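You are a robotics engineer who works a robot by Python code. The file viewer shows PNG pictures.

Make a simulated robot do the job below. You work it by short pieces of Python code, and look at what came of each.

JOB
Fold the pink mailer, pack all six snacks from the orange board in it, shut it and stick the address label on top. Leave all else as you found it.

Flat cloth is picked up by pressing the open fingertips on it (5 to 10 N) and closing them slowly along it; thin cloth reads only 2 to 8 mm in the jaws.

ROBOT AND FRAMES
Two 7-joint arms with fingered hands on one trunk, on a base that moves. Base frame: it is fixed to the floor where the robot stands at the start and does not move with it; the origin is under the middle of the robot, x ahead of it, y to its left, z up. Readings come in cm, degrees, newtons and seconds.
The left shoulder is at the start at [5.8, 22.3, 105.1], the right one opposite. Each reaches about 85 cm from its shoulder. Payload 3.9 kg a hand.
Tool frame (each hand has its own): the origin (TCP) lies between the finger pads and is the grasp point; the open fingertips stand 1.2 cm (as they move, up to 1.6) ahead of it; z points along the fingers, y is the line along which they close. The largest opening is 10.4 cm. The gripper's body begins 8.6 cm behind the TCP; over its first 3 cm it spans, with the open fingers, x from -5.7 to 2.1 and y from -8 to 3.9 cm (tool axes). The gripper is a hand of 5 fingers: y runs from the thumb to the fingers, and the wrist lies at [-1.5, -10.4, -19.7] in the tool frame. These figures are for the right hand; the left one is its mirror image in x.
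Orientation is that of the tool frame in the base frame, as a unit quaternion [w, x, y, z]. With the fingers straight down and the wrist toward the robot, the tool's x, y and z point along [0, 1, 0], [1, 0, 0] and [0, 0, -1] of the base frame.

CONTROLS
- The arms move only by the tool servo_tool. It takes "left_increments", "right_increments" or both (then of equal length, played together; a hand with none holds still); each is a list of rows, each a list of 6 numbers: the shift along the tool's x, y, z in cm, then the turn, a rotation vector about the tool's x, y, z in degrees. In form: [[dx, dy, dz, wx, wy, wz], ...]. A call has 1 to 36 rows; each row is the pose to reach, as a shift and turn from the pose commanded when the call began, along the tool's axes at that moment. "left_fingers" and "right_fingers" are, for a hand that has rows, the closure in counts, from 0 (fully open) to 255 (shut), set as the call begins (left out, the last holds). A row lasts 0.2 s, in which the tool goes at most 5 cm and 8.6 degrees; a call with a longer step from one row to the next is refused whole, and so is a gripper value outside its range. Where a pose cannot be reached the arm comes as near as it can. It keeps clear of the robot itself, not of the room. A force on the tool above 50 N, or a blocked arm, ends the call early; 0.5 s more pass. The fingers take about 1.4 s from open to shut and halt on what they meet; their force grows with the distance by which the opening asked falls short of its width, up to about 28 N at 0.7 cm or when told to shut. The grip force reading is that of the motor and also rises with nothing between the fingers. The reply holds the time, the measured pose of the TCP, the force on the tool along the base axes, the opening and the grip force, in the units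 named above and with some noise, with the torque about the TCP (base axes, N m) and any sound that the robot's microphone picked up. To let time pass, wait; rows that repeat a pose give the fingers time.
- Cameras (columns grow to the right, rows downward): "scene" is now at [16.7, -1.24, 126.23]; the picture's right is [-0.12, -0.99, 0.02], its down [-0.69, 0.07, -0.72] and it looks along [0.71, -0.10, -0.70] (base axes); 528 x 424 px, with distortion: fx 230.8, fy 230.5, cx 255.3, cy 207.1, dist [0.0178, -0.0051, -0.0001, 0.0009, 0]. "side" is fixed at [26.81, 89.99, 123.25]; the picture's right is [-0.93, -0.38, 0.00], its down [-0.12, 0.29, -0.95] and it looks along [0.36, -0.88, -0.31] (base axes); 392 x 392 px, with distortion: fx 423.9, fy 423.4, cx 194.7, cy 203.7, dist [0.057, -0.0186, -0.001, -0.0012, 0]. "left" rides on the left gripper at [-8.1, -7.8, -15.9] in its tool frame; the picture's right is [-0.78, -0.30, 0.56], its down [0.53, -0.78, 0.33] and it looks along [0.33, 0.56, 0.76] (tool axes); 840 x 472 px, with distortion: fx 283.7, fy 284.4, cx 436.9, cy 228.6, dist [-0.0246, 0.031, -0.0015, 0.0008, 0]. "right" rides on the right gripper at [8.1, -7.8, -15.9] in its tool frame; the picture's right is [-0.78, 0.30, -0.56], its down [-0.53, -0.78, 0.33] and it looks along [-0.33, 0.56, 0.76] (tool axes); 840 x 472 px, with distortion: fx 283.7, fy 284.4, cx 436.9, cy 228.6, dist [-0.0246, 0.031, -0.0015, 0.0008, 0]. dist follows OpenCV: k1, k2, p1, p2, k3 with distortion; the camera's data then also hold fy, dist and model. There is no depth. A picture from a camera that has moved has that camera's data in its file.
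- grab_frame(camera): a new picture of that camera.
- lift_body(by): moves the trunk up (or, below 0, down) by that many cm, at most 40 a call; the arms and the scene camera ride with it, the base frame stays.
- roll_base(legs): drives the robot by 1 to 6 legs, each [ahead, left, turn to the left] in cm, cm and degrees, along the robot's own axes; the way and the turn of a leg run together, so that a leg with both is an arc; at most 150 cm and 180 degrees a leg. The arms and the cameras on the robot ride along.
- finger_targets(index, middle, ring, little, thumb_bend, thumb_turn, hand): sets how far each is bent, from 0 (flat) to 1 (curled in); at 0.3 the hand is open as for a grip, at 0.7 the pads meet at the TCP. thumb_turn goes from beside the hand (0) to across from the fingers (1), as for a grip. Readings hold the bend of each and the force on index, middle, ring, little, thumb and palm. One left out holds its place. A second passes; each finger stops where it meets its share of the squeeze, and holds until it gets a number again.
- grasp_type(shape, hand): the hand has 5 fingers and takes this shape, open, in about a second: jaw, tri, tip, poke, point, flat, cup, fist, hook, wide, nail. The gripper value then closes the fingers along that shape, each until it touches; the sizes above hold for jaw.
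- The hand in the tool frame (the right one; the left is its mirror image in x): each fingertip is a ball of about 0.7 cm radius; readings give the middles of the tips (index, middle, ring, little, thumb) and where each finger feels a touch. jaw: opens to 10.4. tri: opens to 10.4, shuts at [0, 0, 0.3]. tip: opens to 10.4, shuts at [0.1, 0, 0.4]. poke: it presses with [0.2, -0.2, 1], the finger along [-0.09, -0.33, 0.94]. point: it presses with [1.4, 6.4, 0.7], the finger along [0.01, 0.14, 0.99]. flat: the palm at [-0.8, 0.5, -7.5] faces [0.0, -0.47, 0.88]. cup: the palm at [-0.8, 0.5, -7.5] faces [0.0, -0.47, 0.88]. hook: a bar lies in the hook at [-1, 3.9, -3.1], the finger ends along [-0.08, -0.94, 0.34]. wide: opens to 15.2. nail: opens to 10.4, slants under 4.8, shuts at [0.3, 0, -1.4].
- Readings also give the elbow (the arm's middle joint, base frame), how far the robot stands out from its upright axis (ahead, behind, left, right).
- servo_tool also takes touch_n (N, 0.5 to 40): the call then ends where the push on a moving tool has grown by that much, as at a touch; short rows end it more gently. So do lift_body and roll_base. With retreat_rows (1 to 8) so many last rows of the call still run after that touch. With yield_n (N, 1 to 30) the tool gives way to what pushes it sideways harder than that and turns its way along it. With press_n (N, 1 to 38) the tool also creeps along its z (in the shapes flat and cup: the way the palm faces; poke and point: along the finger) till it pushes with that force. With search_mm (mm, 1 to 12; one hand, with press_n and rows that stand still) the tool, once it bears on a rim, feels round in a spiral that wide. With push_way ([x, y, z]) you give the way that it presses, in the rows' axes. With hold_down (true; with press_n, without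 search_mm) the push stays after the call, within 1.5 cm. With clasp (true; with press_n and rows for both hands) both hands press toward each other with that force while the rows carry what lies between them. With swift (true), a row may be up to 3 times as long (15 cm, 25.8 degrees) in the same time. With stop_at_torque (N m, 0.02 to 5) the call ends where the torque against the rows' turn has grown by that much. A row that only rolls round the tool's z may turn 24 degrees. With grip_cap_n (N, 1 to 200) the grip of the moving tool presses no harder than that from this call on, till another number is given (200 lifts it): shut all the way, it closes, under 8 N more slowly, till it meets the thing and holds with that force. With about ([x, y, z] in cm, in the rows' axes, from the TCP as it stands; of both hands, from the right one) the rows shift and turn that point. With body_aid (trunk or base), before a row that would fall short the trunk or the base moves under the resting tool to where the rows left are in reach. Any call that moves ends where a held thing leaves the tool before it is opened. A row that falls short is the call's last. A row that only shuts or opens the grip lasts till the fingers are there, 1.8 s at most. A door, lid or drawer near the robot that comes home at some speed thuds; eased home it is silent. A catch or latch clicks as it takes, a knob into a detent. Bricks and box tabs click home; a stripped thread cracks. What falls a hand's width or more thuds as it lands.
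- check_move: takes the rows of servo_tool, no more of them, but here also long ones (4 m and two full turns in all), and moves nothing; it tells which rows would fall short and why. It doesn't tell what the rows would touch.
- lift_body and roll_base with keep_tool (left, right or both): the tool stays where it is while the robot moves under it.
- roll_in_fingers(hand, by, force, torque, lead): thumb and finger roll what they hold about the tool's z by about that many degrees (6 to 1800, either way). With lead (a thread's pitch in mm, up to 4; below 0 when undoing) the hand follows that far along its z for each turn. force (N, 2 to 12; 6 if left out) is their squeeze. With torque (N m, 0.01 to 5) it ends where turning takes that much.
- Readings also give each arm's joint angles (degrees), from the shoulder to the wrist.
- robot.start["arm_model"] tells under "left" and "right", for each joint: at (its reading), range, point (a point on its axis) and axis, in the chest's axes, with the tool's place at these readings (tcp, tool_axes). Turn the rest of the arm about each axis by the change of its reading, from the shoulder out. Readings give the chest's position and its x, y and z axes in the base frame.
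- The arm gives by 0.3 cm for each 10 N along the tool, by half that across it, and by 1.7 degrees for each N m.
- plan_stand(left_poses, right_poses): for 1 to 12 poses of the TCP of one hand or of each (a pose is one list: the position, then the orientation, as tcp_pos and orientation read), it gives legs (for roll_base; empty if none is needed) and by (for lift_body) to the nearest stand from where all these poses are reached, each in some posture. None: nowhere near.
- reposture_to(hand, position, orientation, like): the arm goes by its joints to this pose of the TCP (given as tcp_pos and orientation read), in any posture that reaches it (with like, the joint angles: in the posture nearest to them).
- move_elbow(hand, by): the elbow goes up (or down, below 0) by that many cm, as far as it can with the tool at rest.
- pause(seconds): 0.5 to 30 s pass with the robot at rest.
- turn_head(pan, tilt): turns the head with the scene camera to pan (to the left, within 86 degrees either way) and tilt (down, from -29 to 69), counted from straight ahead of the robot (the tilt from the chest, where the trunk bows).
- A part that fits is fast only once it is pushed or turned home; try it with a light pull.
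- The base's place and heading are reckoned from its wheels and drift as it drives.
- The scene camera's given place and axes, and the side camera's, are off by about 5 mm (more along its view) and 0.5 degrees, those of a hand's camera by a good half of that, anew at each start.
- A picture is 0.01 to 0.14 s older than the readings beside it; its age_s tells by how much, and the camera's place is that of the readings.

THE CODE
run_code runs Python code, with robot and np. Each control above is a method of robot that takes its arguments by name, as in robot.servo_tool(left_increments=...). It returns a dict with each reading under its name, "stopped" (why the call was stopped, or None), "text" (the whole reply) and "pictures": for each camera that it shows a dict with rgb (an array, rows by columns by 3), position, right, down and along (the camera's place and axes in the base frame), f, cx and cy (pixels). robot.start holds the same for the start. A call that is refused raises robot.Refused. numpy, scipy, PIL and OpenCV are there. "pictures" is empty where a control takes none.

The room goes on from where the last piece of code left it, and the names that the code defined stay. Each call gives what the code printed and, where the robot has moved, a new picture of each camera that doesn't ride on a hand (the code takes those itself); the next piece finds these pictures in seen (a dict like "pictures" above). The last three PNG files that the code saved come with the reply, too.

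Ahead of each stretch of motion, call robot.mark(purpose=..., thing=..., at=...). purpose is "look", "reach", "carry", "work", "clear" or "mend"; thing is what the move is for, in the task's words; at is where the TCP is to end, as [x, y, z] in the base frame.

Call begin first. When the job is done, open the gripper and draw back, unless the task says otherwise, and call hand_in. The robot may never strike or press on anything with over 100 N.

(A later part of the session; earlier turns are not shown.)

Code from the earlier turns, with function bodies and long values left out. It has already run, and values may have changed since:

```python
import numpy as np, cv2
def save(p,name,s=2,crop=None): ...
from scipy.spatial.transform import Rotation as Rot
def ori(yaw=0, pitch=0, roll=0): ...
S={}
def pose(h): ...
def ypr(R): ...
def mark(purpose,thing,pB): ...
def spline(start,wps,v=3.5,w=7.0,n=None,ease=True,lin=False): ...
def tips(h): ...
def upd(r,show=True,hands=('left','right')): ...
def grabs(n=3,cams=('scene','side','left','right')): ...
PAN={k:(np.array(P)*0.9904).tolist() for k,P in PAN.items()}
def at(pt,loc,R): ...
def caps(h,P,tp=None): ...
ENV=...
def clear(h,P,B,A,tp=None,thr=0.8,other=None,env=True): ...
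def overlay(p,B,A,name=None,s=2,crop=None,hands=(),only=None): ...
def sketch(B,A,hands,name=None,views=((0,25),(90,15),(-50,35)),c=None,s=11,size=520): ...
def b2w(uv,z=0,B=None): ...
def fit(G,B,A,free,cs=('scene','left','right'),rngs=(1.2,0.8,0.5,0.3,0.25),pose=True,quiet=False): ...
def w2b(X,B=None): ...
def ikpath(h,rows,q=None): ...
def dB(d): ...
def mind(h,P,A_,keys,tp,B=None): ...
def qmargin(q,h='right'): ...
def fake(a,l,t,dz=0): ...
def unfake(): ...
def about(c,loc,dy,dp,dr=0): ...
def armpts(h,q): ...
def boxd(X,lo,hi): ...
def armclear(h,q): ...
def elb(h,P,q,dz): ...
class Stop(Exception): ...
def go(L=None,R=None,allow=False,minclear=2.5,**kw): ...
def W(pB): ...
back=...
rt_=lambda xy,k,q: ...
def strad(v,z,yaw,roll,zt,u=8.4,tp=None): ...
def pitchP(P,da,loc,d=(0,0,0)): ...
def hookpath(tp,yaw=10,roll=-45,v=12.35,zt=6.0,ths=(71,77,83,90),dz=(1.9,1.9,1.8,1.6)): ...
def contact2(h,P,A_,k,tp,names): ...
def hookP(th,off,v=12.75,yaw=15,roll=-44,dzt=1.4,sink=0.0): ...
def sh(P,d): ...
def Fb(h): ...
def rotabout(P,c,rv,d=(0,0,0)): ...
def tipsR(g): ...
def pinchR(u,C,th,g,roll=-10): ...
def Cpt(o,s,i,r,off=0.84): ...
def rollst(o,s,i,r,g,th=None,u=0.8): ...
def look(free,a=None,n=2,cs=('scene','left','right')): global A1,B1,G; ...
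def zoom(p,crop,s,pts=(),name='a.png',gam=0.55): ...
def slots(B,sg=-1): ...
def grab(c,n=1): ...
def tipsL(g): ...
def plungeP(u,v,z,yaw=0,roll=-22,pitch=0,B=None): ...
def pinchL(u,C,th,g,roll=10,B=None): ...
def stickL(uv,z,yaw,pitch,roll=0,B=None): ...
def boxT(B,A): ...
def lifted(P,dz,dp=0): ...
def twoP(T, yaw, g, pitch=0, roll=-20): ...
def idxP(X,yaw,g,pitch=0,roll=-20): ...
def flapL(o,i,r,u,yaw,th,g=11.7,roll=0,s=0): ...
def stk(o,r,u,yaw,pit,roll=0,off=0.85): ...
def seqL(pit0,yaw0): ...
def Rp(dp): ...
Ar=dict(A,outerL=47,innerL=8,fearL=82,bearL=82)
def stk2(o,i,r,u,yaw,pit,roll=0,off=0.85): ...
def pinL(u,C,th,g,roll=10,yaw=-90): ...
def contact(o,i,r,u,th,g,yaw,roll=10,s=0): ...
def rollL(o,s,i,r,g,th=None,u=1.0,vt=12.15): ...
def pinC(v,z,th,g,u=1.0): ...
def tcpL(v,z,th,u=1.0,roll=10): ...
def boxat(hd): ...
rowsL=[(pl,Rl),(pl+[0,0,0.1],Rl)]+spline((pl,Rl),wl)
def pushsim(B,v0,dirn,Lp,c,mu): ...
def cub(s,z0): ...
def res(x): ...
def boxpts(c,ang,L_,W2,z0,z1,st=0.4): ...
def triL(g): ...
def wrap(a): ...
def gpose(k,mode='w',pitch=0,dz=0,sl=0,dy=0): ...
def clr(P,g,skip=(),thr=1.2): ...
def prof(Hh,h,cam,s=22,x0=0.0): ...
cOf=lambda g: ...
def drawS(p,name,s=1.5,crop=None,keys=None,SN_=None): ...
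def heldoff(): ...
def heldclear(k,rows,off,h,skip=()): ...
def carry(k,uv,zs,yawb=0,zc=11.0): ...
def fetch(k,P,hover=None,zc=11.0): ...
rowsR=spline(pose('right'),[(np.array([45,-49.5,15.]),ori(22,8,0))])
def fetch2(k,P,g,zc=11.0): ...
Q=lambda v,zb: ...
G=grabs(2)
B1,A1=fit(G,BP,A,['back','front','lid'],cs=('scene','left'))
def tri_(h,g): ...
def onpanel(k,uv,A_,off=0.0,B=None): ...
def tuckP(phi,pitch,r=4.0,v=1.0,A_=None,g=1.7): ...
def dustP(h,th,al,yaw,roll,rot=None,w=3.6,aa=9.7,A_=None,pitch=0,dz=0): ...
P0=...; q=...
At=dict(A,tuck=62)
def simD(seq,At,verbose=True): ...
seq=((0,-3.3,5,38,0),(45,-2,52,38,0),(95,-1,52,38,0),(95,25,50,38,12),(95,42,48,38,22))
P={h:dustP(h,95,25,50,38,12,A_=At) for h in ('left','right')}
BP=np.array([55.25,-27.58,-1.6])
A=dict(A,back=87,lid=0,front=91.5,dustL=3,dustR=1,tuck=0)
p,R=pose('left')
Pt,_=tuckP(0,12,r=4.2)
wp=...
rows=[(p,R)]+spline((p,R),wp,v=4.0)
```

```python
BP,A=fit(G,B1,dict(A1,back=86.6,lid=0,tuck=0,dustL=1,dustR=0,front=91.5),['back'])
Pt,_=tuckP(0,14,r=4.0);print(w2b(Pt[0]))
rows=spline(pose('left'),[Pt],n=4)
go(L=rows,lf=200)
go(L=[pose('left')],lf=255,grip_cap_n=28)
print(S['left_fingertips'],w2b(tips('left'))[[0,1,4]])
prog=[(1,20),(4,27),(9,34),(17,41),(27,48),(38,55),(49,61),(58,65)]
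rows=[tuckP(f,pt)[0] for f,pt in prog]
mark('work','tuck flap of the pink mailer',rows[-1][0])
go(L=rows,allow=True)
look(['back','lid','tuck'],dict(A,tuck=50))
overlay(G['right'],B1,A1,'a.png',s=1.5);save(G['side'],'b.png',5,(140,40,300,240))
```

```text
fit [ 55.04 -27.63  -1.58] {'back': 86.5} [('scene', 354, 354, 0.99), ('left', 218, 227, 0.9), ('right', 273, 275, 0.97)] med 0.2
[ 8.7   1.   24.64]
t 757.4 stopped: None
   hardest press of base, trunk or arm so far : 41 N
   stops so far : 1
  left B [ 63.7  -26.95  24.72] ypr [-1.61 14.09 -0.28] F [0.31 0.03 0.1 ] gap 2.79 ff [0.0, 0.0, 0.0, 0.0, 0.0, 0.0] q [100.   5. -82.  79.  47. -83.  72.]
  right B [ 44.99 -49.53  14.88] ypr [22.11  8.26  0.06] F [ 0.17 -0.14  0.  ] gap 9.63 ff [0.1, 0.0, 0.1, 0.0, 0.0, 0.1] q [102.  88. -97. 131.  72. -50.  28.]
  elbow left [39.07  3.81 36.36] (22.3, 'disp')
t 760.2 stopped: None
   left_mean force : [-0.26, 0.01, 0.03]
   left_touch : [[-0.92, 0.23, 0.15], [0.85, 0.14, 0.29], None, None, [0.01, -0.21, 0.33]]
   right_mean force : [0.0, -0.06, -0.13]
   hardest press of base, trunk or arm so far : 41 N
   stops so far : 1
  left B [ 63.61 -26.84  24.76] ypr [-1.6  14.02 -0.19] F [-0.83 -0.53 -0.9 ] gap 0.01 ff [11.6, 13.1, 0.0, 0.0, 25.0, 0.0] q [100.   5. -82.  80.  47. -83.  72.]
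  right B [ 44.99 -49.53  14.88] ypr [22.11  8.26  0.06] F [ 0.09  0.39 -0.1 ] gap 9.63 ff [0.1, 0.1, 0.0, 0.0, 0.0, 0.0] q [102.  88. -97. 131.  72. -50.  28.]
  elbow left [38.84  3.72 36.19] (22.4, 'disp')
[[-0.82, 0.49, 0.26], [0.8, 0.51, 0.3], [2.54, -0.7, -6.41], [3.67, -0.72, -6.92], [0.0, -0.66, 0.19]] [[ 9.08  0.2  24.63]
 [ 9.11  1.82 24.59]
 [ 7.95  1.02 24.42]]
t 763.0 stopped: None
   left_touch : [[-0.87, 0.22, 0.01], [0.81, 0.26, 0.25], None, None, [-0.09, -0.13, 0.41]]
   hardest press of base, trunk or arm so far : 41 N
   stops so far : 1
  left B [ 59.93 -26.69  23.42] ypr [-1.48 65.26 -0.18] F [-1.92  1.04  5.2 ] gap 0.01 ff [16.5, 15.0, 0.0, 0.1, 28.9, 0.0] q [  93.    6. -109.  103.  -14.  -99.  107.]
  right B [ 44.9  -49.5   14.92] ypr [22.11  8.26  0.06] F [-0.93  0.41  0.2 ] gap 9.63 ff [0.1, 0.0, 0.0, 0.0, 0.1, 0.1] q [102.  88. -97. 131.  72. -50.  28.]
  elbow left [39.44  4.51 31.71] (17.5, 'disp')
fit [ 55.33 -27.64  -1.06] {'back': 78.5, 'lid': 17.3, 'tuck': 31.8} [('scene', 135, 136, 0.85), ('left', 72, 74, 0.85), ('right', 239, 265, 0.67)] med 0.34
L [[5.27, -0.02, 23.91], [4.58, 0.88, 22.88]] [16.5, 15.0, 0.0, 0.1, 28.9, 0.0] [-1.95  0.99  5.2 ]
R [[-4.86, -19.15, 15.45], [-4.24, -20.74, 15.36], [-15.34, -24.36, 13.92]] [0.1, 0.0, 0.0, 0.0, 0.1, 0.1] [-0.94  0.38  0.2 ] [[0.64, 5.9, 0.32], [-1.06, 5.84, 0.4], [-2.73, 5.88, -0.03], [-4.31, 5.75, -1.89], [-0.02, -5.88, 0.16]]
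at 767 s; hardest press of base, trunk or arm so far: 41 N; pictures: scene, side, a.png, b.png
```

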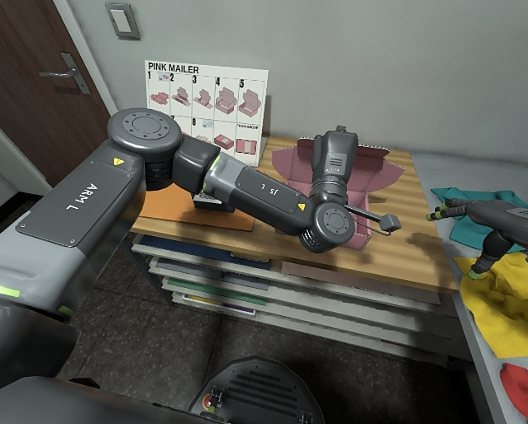

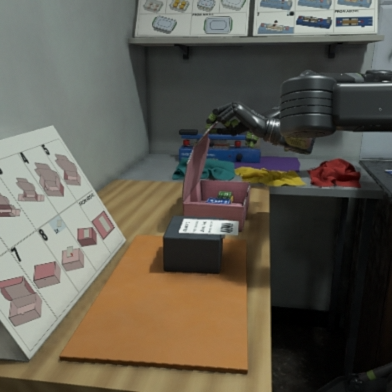

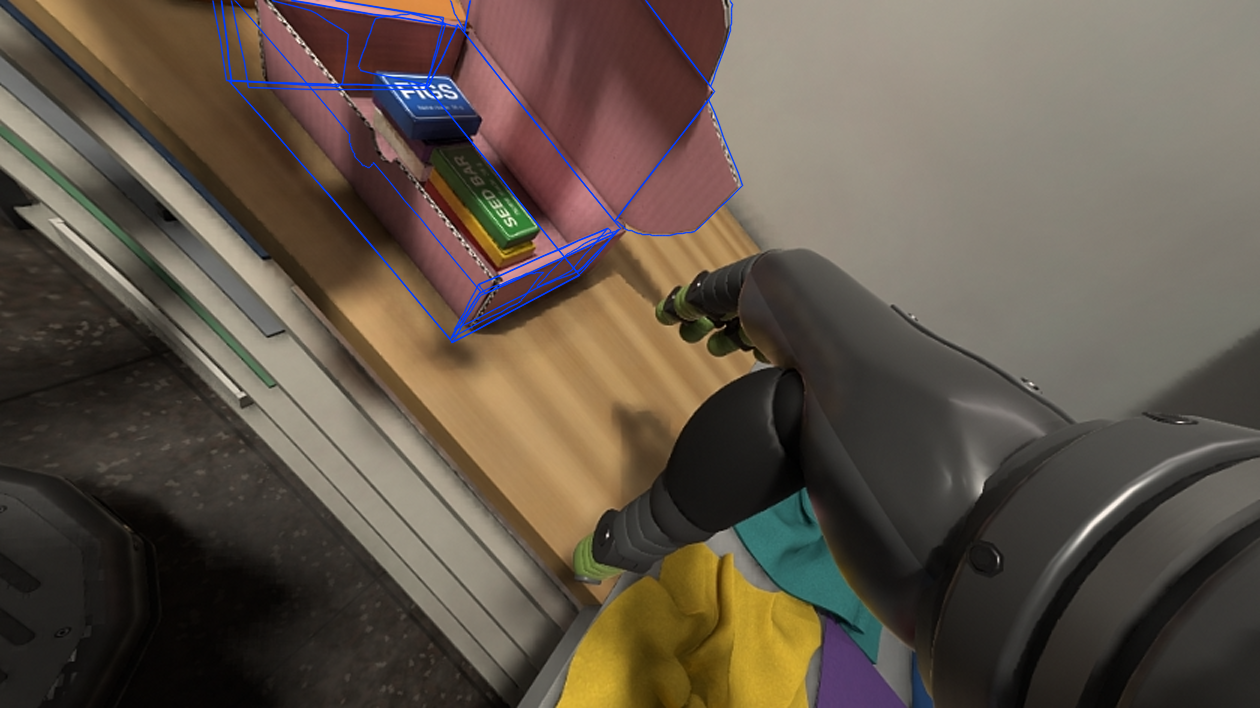

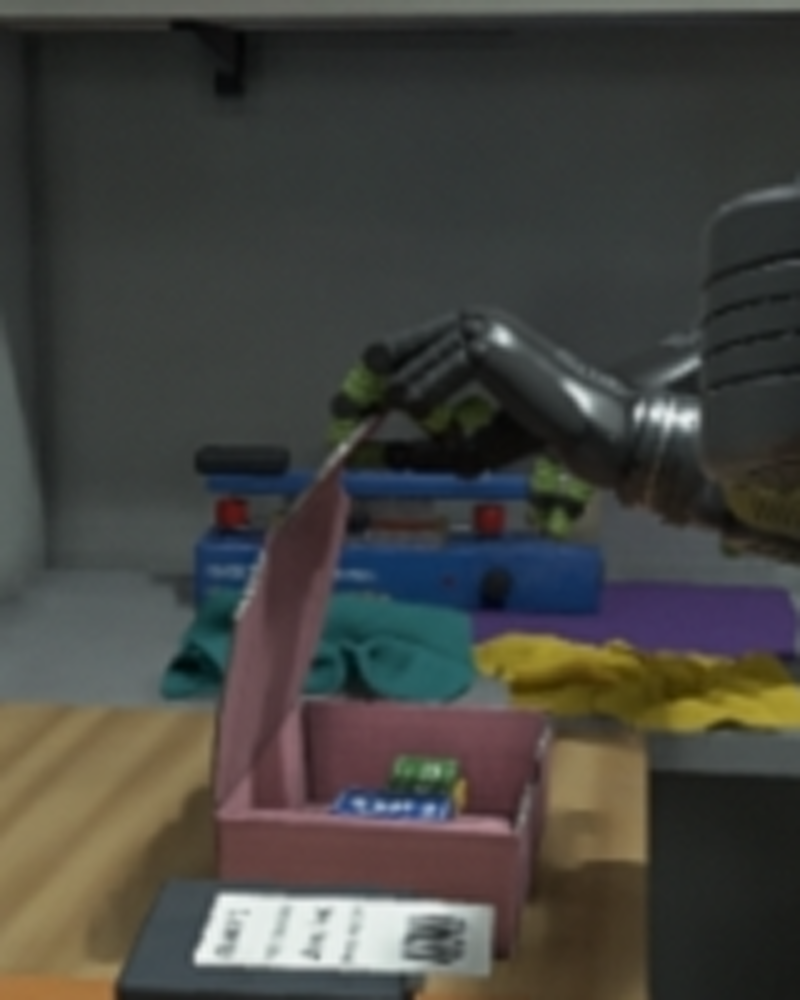

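```python
for Bi,li,tu in (([56.3,-27.5,-3],17,28),([56.8,-27.5,-5],20,25),([56,-27.6,-2],14,32)):
    B2,A2=fit(G,Bi,dict(A,back=86,lid=li,tuck=tu),['back','lid','tuck'],cs=('scene','right'))
B1,A1=fit(G,B2,A2,['back','lid','tuck'],cs=('scene','right','left'))
overlay(G['right'],B1,A1,'a.png',s=2.5,crop=(140,0,540,260));overlay(G['side'],B1,A1,'b.png',s=5,crop=(140,80,300,240));overlay(G['left'],B1,A1,'c.png',s=1.5)
```

```text
fit [ 57.14 -27.61  -2.14] {'back': 86.5, 'lid': 14.0, 'tuck': 26.1} [('scene', 131, 131, 0.97), ('right', 264, 264, 0.97)] med 0.15
fit [ 57.19 -27.62  -2.54] {'back': 85.9, 'lid': 15.6, 'tuck': 45.7} [('scene', 131, 131, 0.96), ('right', 262, 266, 0.93)] med 0.17
fit [ 56.84 -27.63  -1.83] {'back': 84.0, 'lid': 16.5, 'tuck': 25.8} [('scene', 136, 136, 0.98), ('right', 247, 264, 0.89)] med 0.17
fit [ 57.21 -27.61  -1.9 ] {'back': 86.5, 'lid': 13.5, 'tuck': 27.2} [('scene', 131, 131, 0.96), ('right', 264, 264, 0.95), ('left', 78, 78, 0.84)] med 0.17
at 767 s; hardest press of base, trunk or arm so far: 41 N; pictures: a.png, b.png, c.png
```

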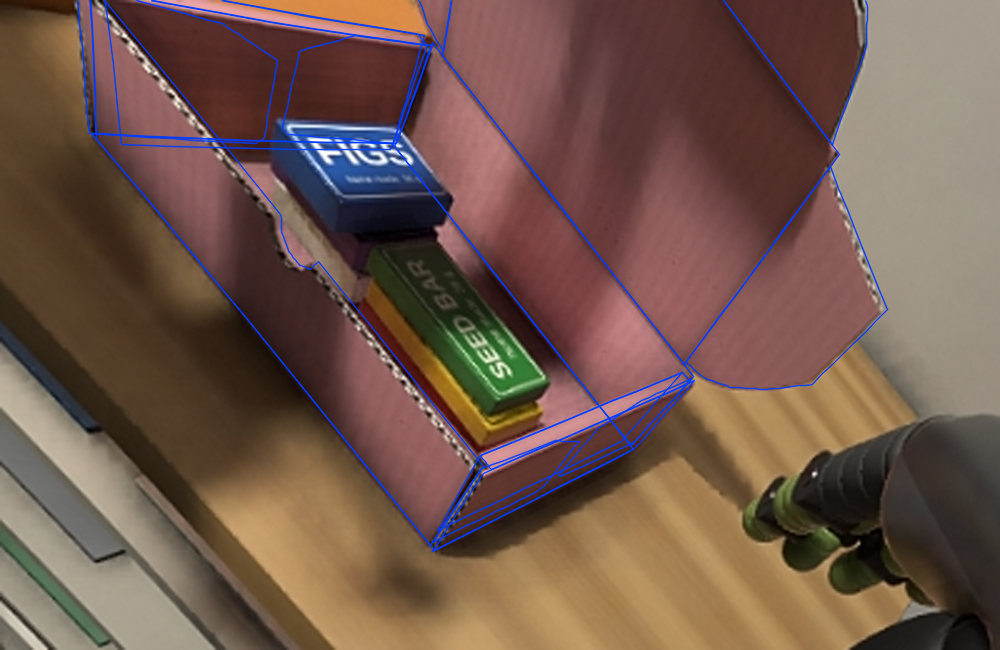

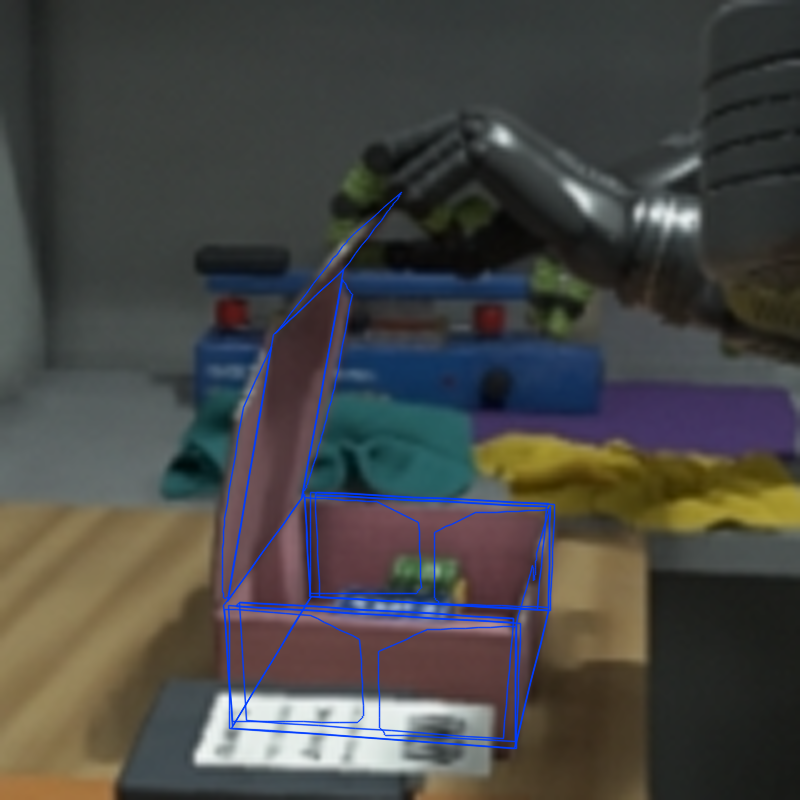

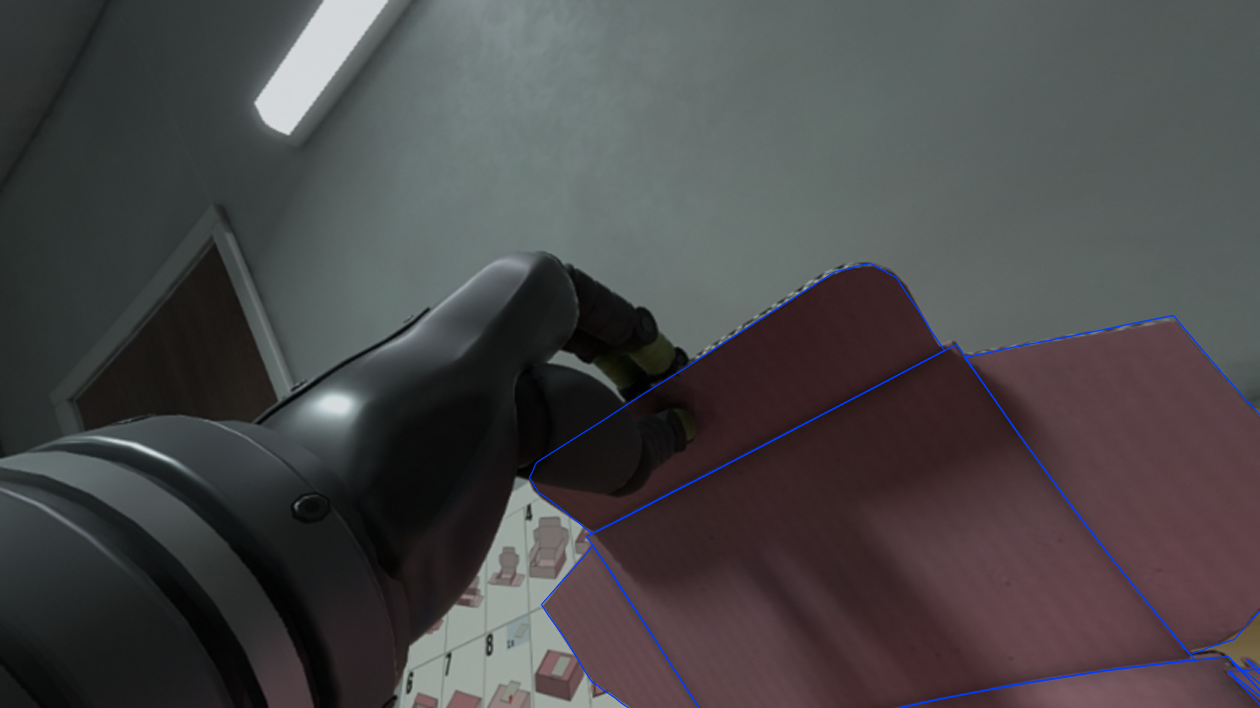

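```python
BP=B1;A=dict(A1)
def tk(al,phi,pitch,r=4.0): return tuckP(phi,pitch,r=r,v=0.9,A_=dict(A,lid=al+90-A['back']))
p,R=pose('left');Pn=tk(10,27.2,65.3)[0];print(w2b(Pn[0]),w2b(p))
prog=[(8,35,66),(5.5,45,68),(3.5,57,72),(2,69,76),(1,80,80),(1,90,83)]
rows=[tk(*x)[0] for x in prog]
print([w2b(x[0]).round(1).tolist() for x in rows],clear('left',rows[-1],BP,tk(*prog[-1])[1],thr=1.5))
go(L=rows,grip_cap_n=14,allow=True,baseL=(p-[0,0,0.12],R))
look(['back','lid','tuck'],dict(A,lid=4.5,tuck=88))
overlay(G['right'],B1,A1,'a.png',s=2.5,crop=(140,0,540,260));save(G['side'],'b.png',5,(140,80,300,240))
```

```text
[ 2.54  0.9  23.54] [ 2.69  1.01 23.42]
[[2.7, 0.9, 23.4], [2.9, 0.9, 23.0], [3.0, 0.9, 22.5], [3.0, 0.9, 21.8], [3.1, 0.9, 21.1], [3.0, 0.9, 20.4]] {'tuck:thumb2': -0.46, 'tuck:middle2': -0.19, 'tuck:index2': -0.1}
t 771.0 stopped: None
   left_touch : [[-0.74, 0.0, 0.42], [0.53, -0.02, 0.48], None, None, [-0.09, -0.29, 0.21]]
   hardest press of base, trunk or arm so far : 41 N
   stops so far : 1
  left B [ 60.15 -26.8   20.56] ypr [-2.21 83.2  -0.08] F [-1.23  3.24  5.  ] gap 0.01 ff [7.1, 10.8, 0.0, 0.0, 12.0, 0.0] q [  83.    4. -116.   92.  -39. -103.  112.]
  right B [ 44.92 -49.56  14.89] ypr [22.11  8.26  0.06] F [0.12 0.08 0.2 ] gap 9.63 ff [0.0, 0.1, 0.0, 0.1, 0.1, 0.0] q [102.  88. -97. 131.  72. -50.  28.]
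  elbow left [38.9   2.93 26.16] (7.9, 'bench')
fit [ 57.43 -27.75  -2.8 ] {'back': 86.1, 'lid': 7.1, 'tuck': 89.2} [('scene', 225, 225, 0.99), ('left', 63, 63, 0.96), ('right', 243, 244, 0.94)] med 0.2
L [[3.0, 0.35, 21.0], [2.88, 1.01, 19.7]] [7.1, 10.8, 0.0, 0.0, 12.0, 0.0] [-1.34  3.2   5.  ]
R [[-6.36, -19.33, 15.42], [-5.68, -20.89, 15.33], [-16.67, -24.85, 13.89]] [0.0, 0.1, 0.0, 0.1, 0.1, 0.0] [0.12 0.08 0.2 ] [[0.64, 5.9, 0.32], [-1.06, 5.84, 0.4], [-2.73, 5.88, -0.03], [-4.31, 5.75, -1.89], [-0.02, -5.88, 0.16]]
at 775 s; hardest press of base, trunk or arm so far: 41 N; pictures: scene, side, a.png, b.png
```

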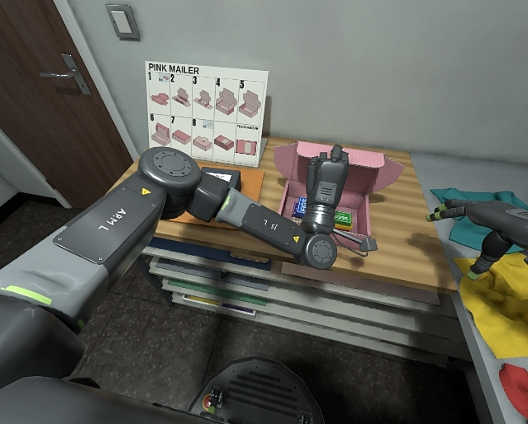

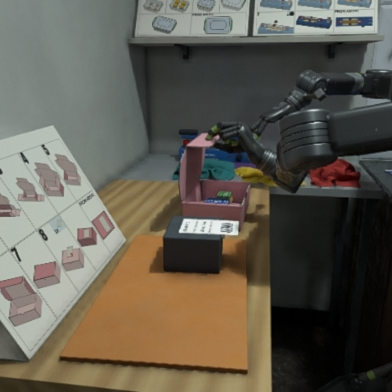

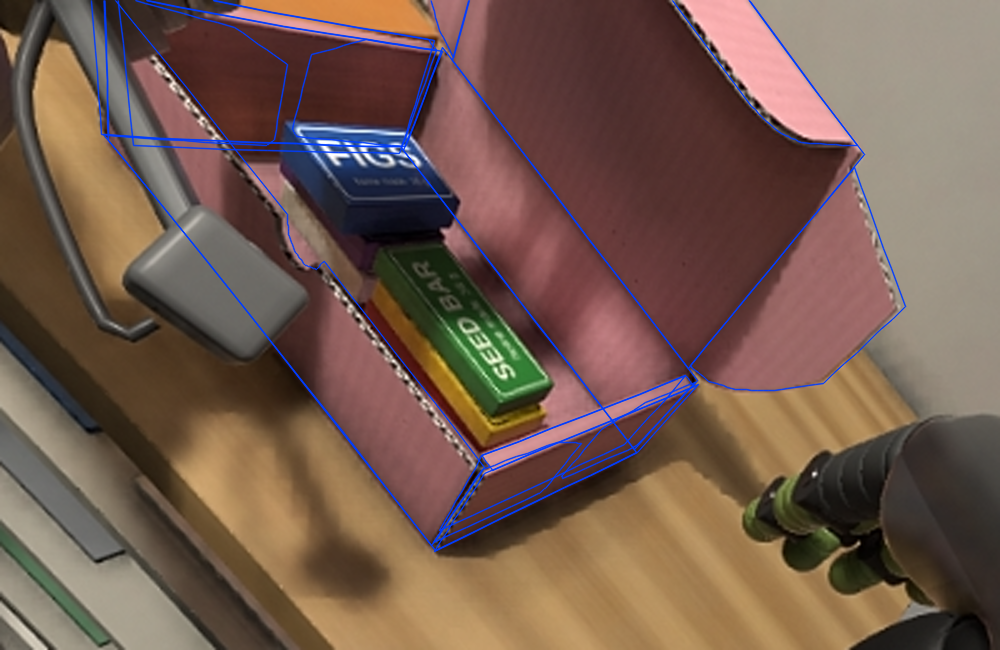

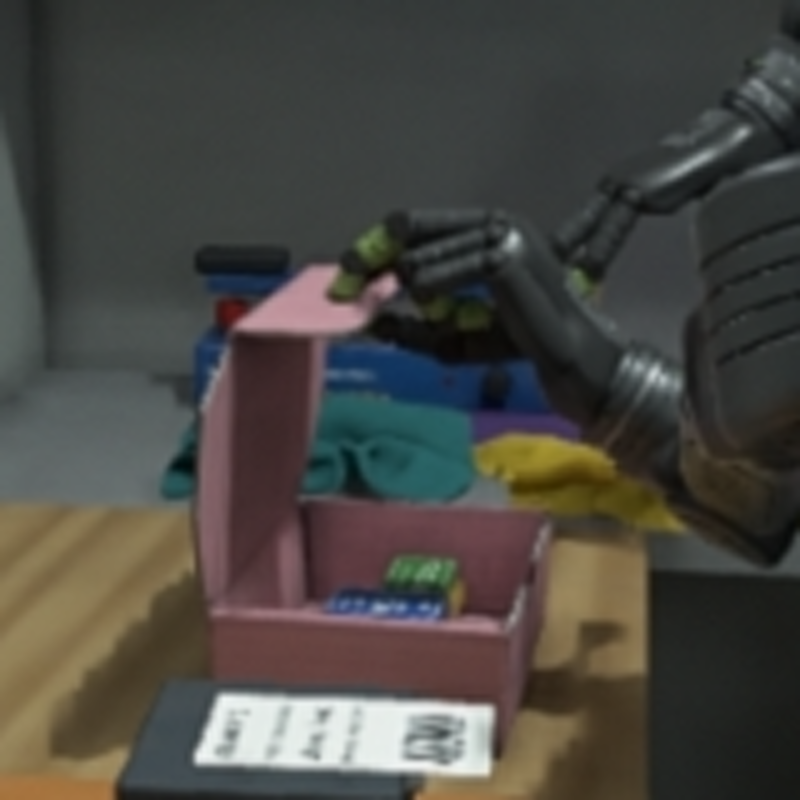

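```python
BP=B1;A=dict(A1)
def tkf(al,phi,pitch,g,r=4.0,off=0.75):
    a=dict(A,lid=al+90-A['back'],tuck=phi);X=onpanel('tuck',(27.434+r,1.1),a,off=-off);return at(X,[0,g/2,0.42],ori(BP[2],pitch,0)),a
prog=[(2.5,89,83,1.2),(2,91,82,2.2),(1,96,81,3.6),(0,104,80,4.6),(-1,111,80,4.6),(-1,115,80,4.6)]
st=[tkf(*x) for x in prog]
for (P,a),x in zip(st,prog): print(w2b(P[0]).round(1),clear('left',P,BP,a,tp=triL(max(x[3],1.5)),thr=1.5))
p,R=pose('left')
go(L=[x[0] for x in st[1:]],lf=cOf(4.6),allow=True,baseL=(p-[0,0,0.08],R))
look(['back','lid','tuck'],dict(A,lid=3,tuck=112))
save(G['side'],'b.png',5,(140,80,300,240));print(S['left_fingertips'])
```

```text
[ 2.5  1.1 20.5] {'tuck:thumb2': -0.36, 'tuck:index2': 0.04, 'tuck:middle2': 0.04}
[ 2.5  1.1 20. ] {'tuck:middle2': -0.12, 'tuck:index2': -0.11, 'tuck:thumb2': 0.42}
[ 2.6  1.1 19. ] {'tuck:middle2': -0.13, 'tuck:index2': -0.12}
[ 2.7  1.1 18. ] {'tuck:index2': -0.14, 'tuck:middle2': -0.14}
[ 3.   1.1 17.6] {'tuck:index2': -0.15, 'tuck:middle2': -0.15}
[ 3.   1.1 17.3] {'tuck:middle2': -0.16, 'tuck:index2': -0.15}
t 779.1 stopped: None
   left_touch : [[-0.78, 2.45, 0.51], [0.96, 2.54, 0.49], None, None, None]
   hardest press of base, trunk or arm so far : 41 N
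   stops so far : 1
  left B [ 60.48 -27.    17.2 ] ypr [-2.71 80.38 -0.04] F [-0.47  0.21  3.5 ] gap 4.19 ff [1.2, 2.7, 0.0, 0.1, 0.0, 0.1] q [  75.    6. -109.   89.  -46.  -97.  109.]
  right B [ 44.93 -49.55  15.01] ypr [22.11  8.26  0.06] F [0.49 0.81 0.3 ] gap 9.63 ff [0.0, 0.1, 0.1, 0.0, 0.0, 0.0] q [102.  88. -97. 131.  72. -50.  28.]
  elbow left [37.68  3.74 21.02] (5.8, 'bench')
fit [ 57.49 -27.74  -2.94] {'back': 90.3, 'lid': -2.3, 'tuck': 117.5} [('scene', 275, 275, 0.99), ('left', 99, 102, 0.87), ('right', 221, 222, 0.93)] med 0.21
L [[3.81, 0.08, 20.14], [2.72, 0.88, 14.78]] [1.2, 2.7, 0.0, 0.1, 0.0, 0.1] [-0.48  0.18  3.5 ]
R [[-6.36, -19.35, 15.54], [-5.68, -20.91, 15.45], [-16.66, -24.9, 14.01]] [0.0, 0.1, 0.1, 0.0, 0.0, 0.0] [0.45 0.84 0.3 ] [[0.64, 5.9, 0.32], [-1.06, 5.84, 0.4], [-2.73, 5.88, -0.03], [-4.31, 5.75, -1.89], [-0.02, -5.88, 0.16]]
[[-0.82, 3.04, 0.35], [0.92, 3.0, 0.32], [2.47, -0.66, -5.8], [3.69, -0.79, -6.3], [-0.01, -2.42, 0.18]]
at 783 s; hardest press of base, trunk or arm so far: 41 N; pictures: scene, side, b.png
```

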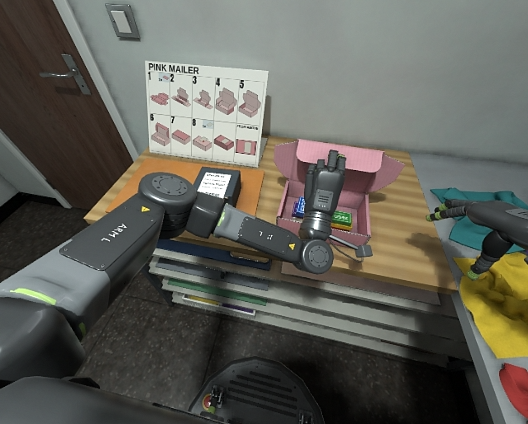

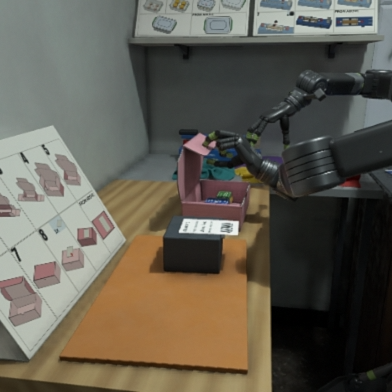

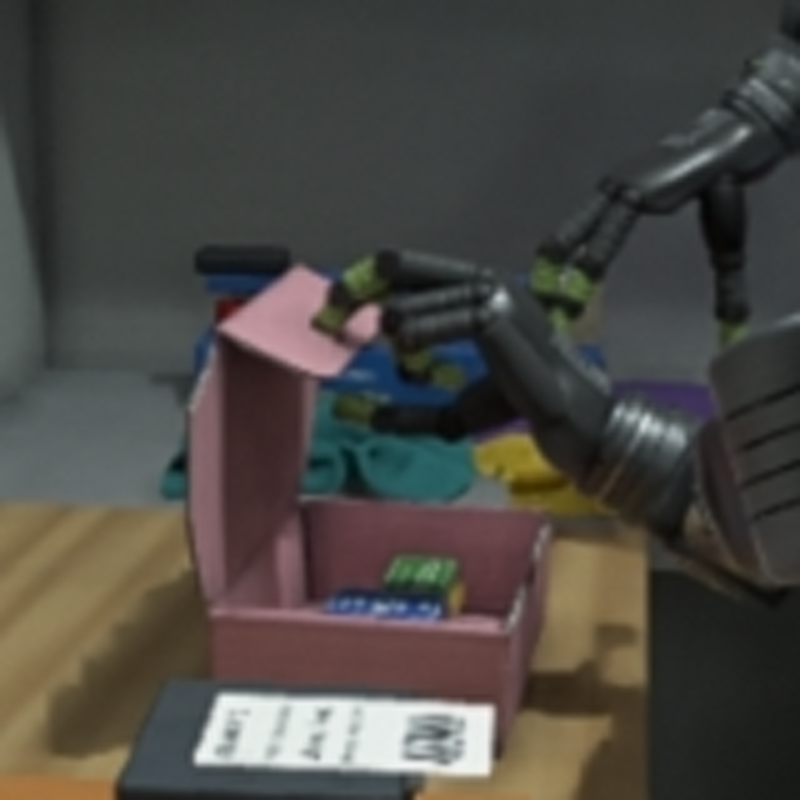

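```python
import inspect
BP=B1.copy();A=dict(A1)
G=grabs(2)
overlay(G['scene'],BP,A,'a.png',s=3,crop=(130,60,460,330))
save(G['side'],'b.png',s=2)
im=np.vstack([G['left']['rgb'],G['right']['rgb']]);save(im,'c.png',s=1.3)
print(PAN)
```

```text
{'base': [[-7.1804, -11.29056], [-7.1804, 11.29056], [7.1804, 11.29056], [7.1804, -11.29056]], 'front': [[-7.1804, -11.023152], [-7.1804, 11.023152], [-13.627904, 11.023152], [-13.627904, 1.08944], [-12.92472, 0.8418399999999999], [-12.558271999999999, 0.29712], [-12.558271999999999, -0.29712], [-12.92472, -0.8418399999999999], [-13.627904, -1.08944], [-13.627904, -11.023152]], 'back': [[7.1804, -11.023152], [7.1804, 11.023152], [13.617999999999999, 11.023152], [13.617999999999999, -11.023152]], 'lid': [[13.617999999999999, -10.20112], [13.617999999999999, 10.20112], [27.434079999999998, 10.20112], [27.434079999999998, -10.20112]], 'tuck': [[27.434079999999998, -9.755439999999998], [27.434079999999998, 9.755439999999998], [31.6928, 9.50784], [32.78224, 9.01264], [33.27744, 7.9232], [33.27744, -7.9232], [32.78224, -9.01264], [31.6928, -9.50784]], 'fearL': [[-7.457712, 10.99344], [-7.457712, 17.480559999999997], [-7.82416, 17.797487999999998], [-11.874896, 17.797487999999998], [-13.132703999999999, 15.351199999999999], [-13.449632, 10.99344]], 'fearR': [[-7.457712, -10.99344], [-7.457712, -17.480559999999997], [-7.82416, -17.797487999999998], [-11.874896, -17.797487999999998], [-13.132703999999999, -15.351199999999999], [-13.449632, -10.99344]], 'bearL': [[7.457712, 10.99344], [7.457712, 17.480559999999997], [7.82416, 17.797487999999998], [11.874896, 17.797487999999998], [13.132703999999999, 15.351199999999999], [13.449632, 10.99344]], 'bearR': [[7.457712, -10.99344], [7.457712, -17.480559999999997], [7.82416, -17.797487999999998],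 [11.874896, -17.797487999999998], [13.132703999999999, -15.351199999999999], [13.449632, -10.99344]], 'outerL': [[-7.259632, 11.29056], [7.259632, 11.29056], [7.259632, 17.827199999999998], [-7.259632, 17.827199999999998]], 'outerR': [[-7.259632, -11.29056], [7.259632, -11.29056], [7.259632, -17.827199999999998], [-7.259632, -17.827199999999998]], 'stripL': [[-6.873376, 17.827199999999998], [6.873376, 17.827199999999998], [6.853567999999999, 18.52048], [-6.853567999999999, 18.52048]], 'stripR': [[-6.873376, -17.827199999999998], [6.873376, -17.827199999999998], [6.853567999999999, -18.52048], [-6.853567999999999, -18.52048]], 'innerL': [[-6.853567999999999, 18.52048], [6.853567999999999, 18.52048], [6.536639999999999, 24.85904], [-6.536639999999999, 24.85904]], 'innerR': [[-6.853567999999999, -18.52048], [6.853567999999999, -18.52048], [6.536639999999999, -24.85904], [-6.536639999999999, -24.85904]], 'dustL': [[13.816079999999998, 10.20112], [14.16272, 11.488639999999998], [15.25216, 12.8752], [17.13392, 14.3608], [19.60992, 15.786976], [25.057119999999998, 15.786976], [26.83984, 10.20112]], 'dustR': [[13.816079999999998, -10.20112], [14.16272, -11.488639999999998], [15.25216, -12.8752], [17.13392, -14.3608], [19.60992, -15.786976], [25.057119999999998, -15.786976], [26.83984, -10.20112]]}
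at 789 s; hardest press of base, trunk or arm so far: 41 N; pictures: a.png, b.png, c.png
```

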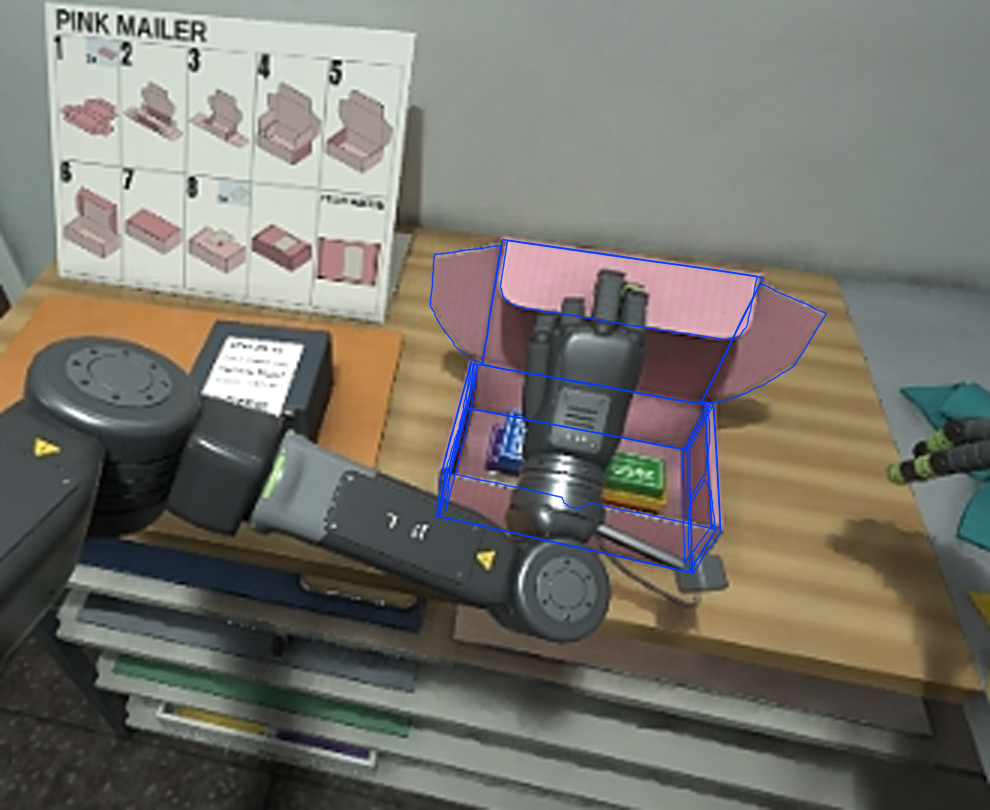

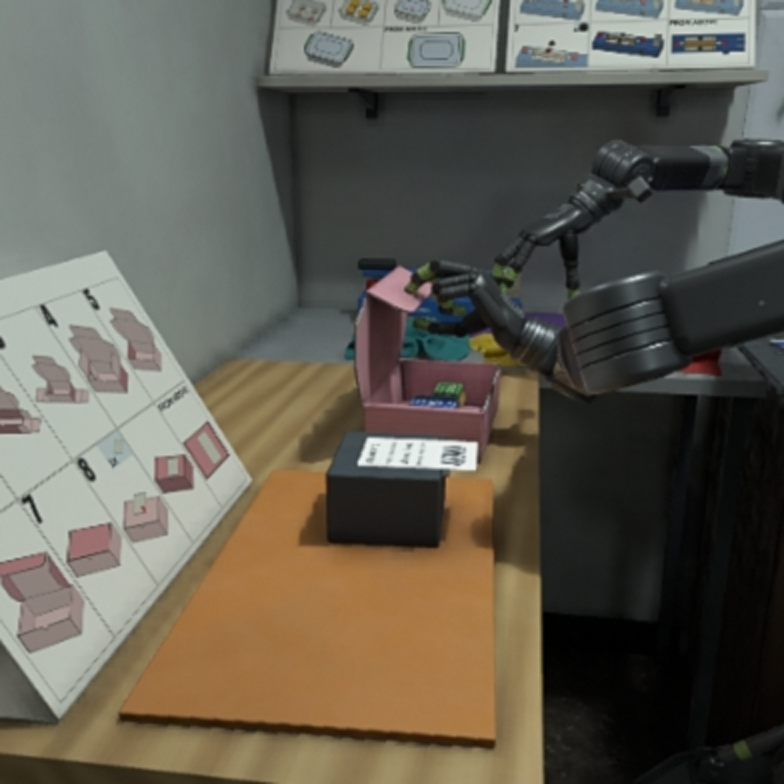

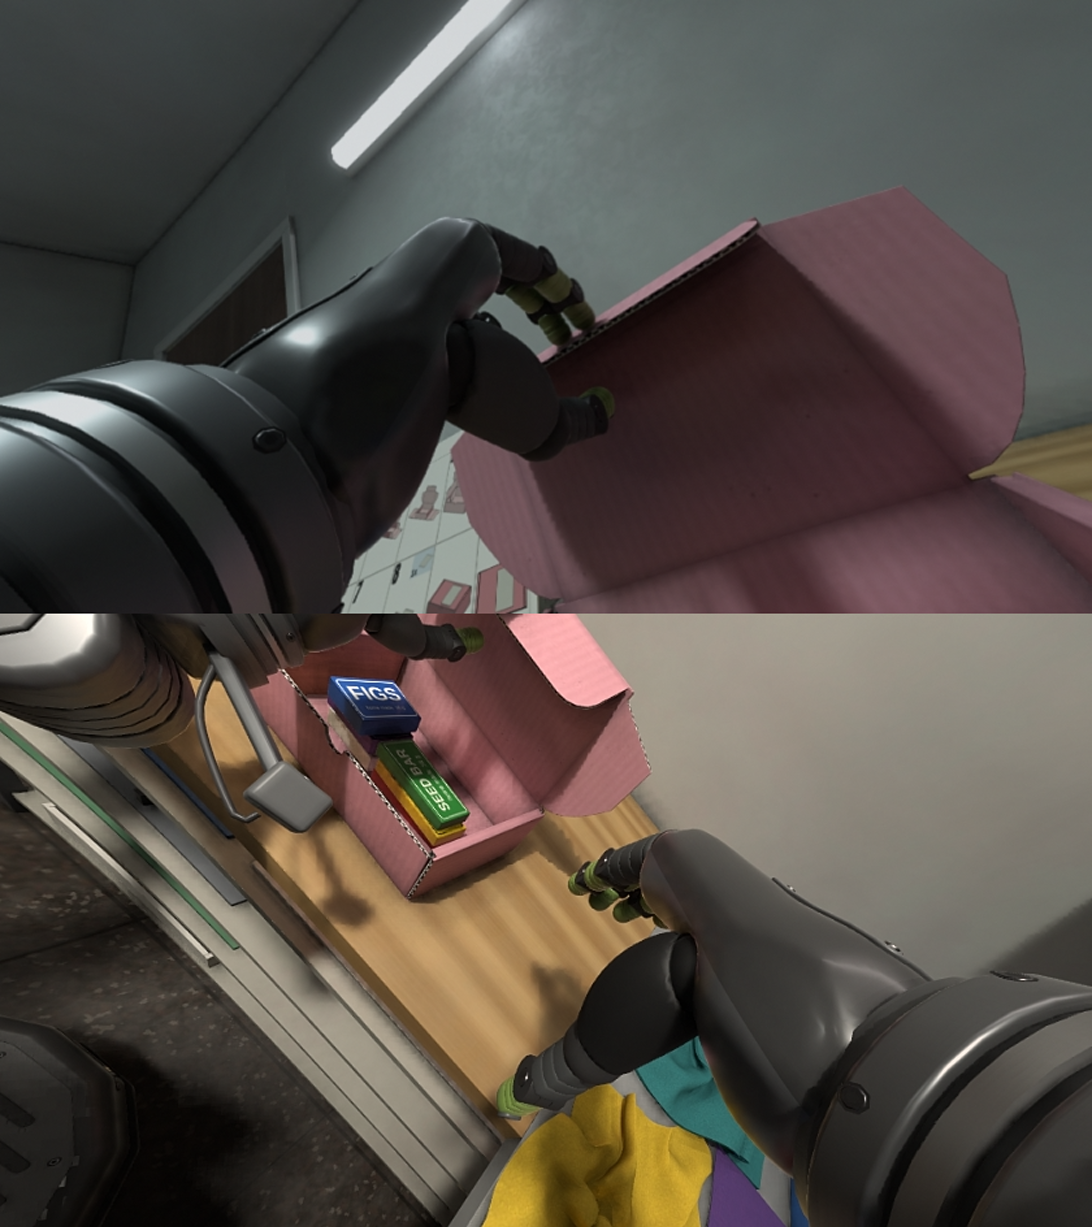

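```python
BP=B1.copy();A=dict(A1);upd(robot.grab_frame(camera='scene'),False) if False else None
print(pose('left')[0],ypr(pose('left')[1]),S['left_opening'],S['left_joint angles'],S['right_joint angles'])
print(w2b(tips('left')))
Ar=dict(A,tuck=64)
def back(P,d): return (P[0]-d*P[1][:,2],P[1])
al0=-2.3
PLg=dustP('left',0,al0,5,38,0,A_=Ar)[0];PRg=dustP('right',0,al0,5,38,0,A_=Ar)[0]
print(w2b(PLg[0]),w2b(PRg[0]))
wL=[tkf(al0,95,72,5.4,r=4.2)[0],tkf(al0,72,60,5.4,r=4.8)[0]]
p=wL[-1][0]
wL+=[(p+dB([-3.0,1.5,3.0]),ori(BP[2],45,-5)),(b2w([-0.5,12.0,25.5]),ori(BP[2]+3,22,-24)),back(PLg,5.5)]
rowsL=spline(pose('left'),wL,v=3.5,w=7.5)
q=None
for P,(q,ep,er,pts) in zip(rowsL,ikpath('left',rowsL)):
    # tuck angle that just clears fingers
    ph=117
    while ph>64 and mind('left',P,dict(A,tuck=ph),['tuck'],triL(5.4))[0]>0.0: ph-=2
    print(w2b(P[0]).round(1),ypr(P[1]).round(),np.round(q),round(ep,1),armclear('left',q),ph,clear('left',P,BP,dict(A,tuck=ph),tp=triL(5.4),thr=1.5))
wR=[(np.array([54,-49,21.]),ori(8,4,22)),back(PRg,5.5)]
rowsR=spline(pose('right'),wR,n=len(rowsL)-3)
for P,(q,ep,er,pts) in zip(rowsR,ikpath('right',rowsR)):
    print(w2b(P[0]).round(1),ypr(P[1]).round(),np.round(q),round(ep,1),armclear('right',q),clear('right',P,BP,Ar,tp=tri_('right',5.4),thr=1.5))
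```

```text
Traceback (most recent call last):
  File "code258", line 2, in <module>
    print(pose('left')[0],ypr(pose('left')[1]),S['left_opening'],S['left_joint angles'],S['right_joint angles'])
                                               ~^^^^^^^^^^^^^^^^
KeyError: 'left_opening'
at 789 s; hardest press of base, trunk or arm so far: 41 N; pictures: none, as the robot has not moved
```

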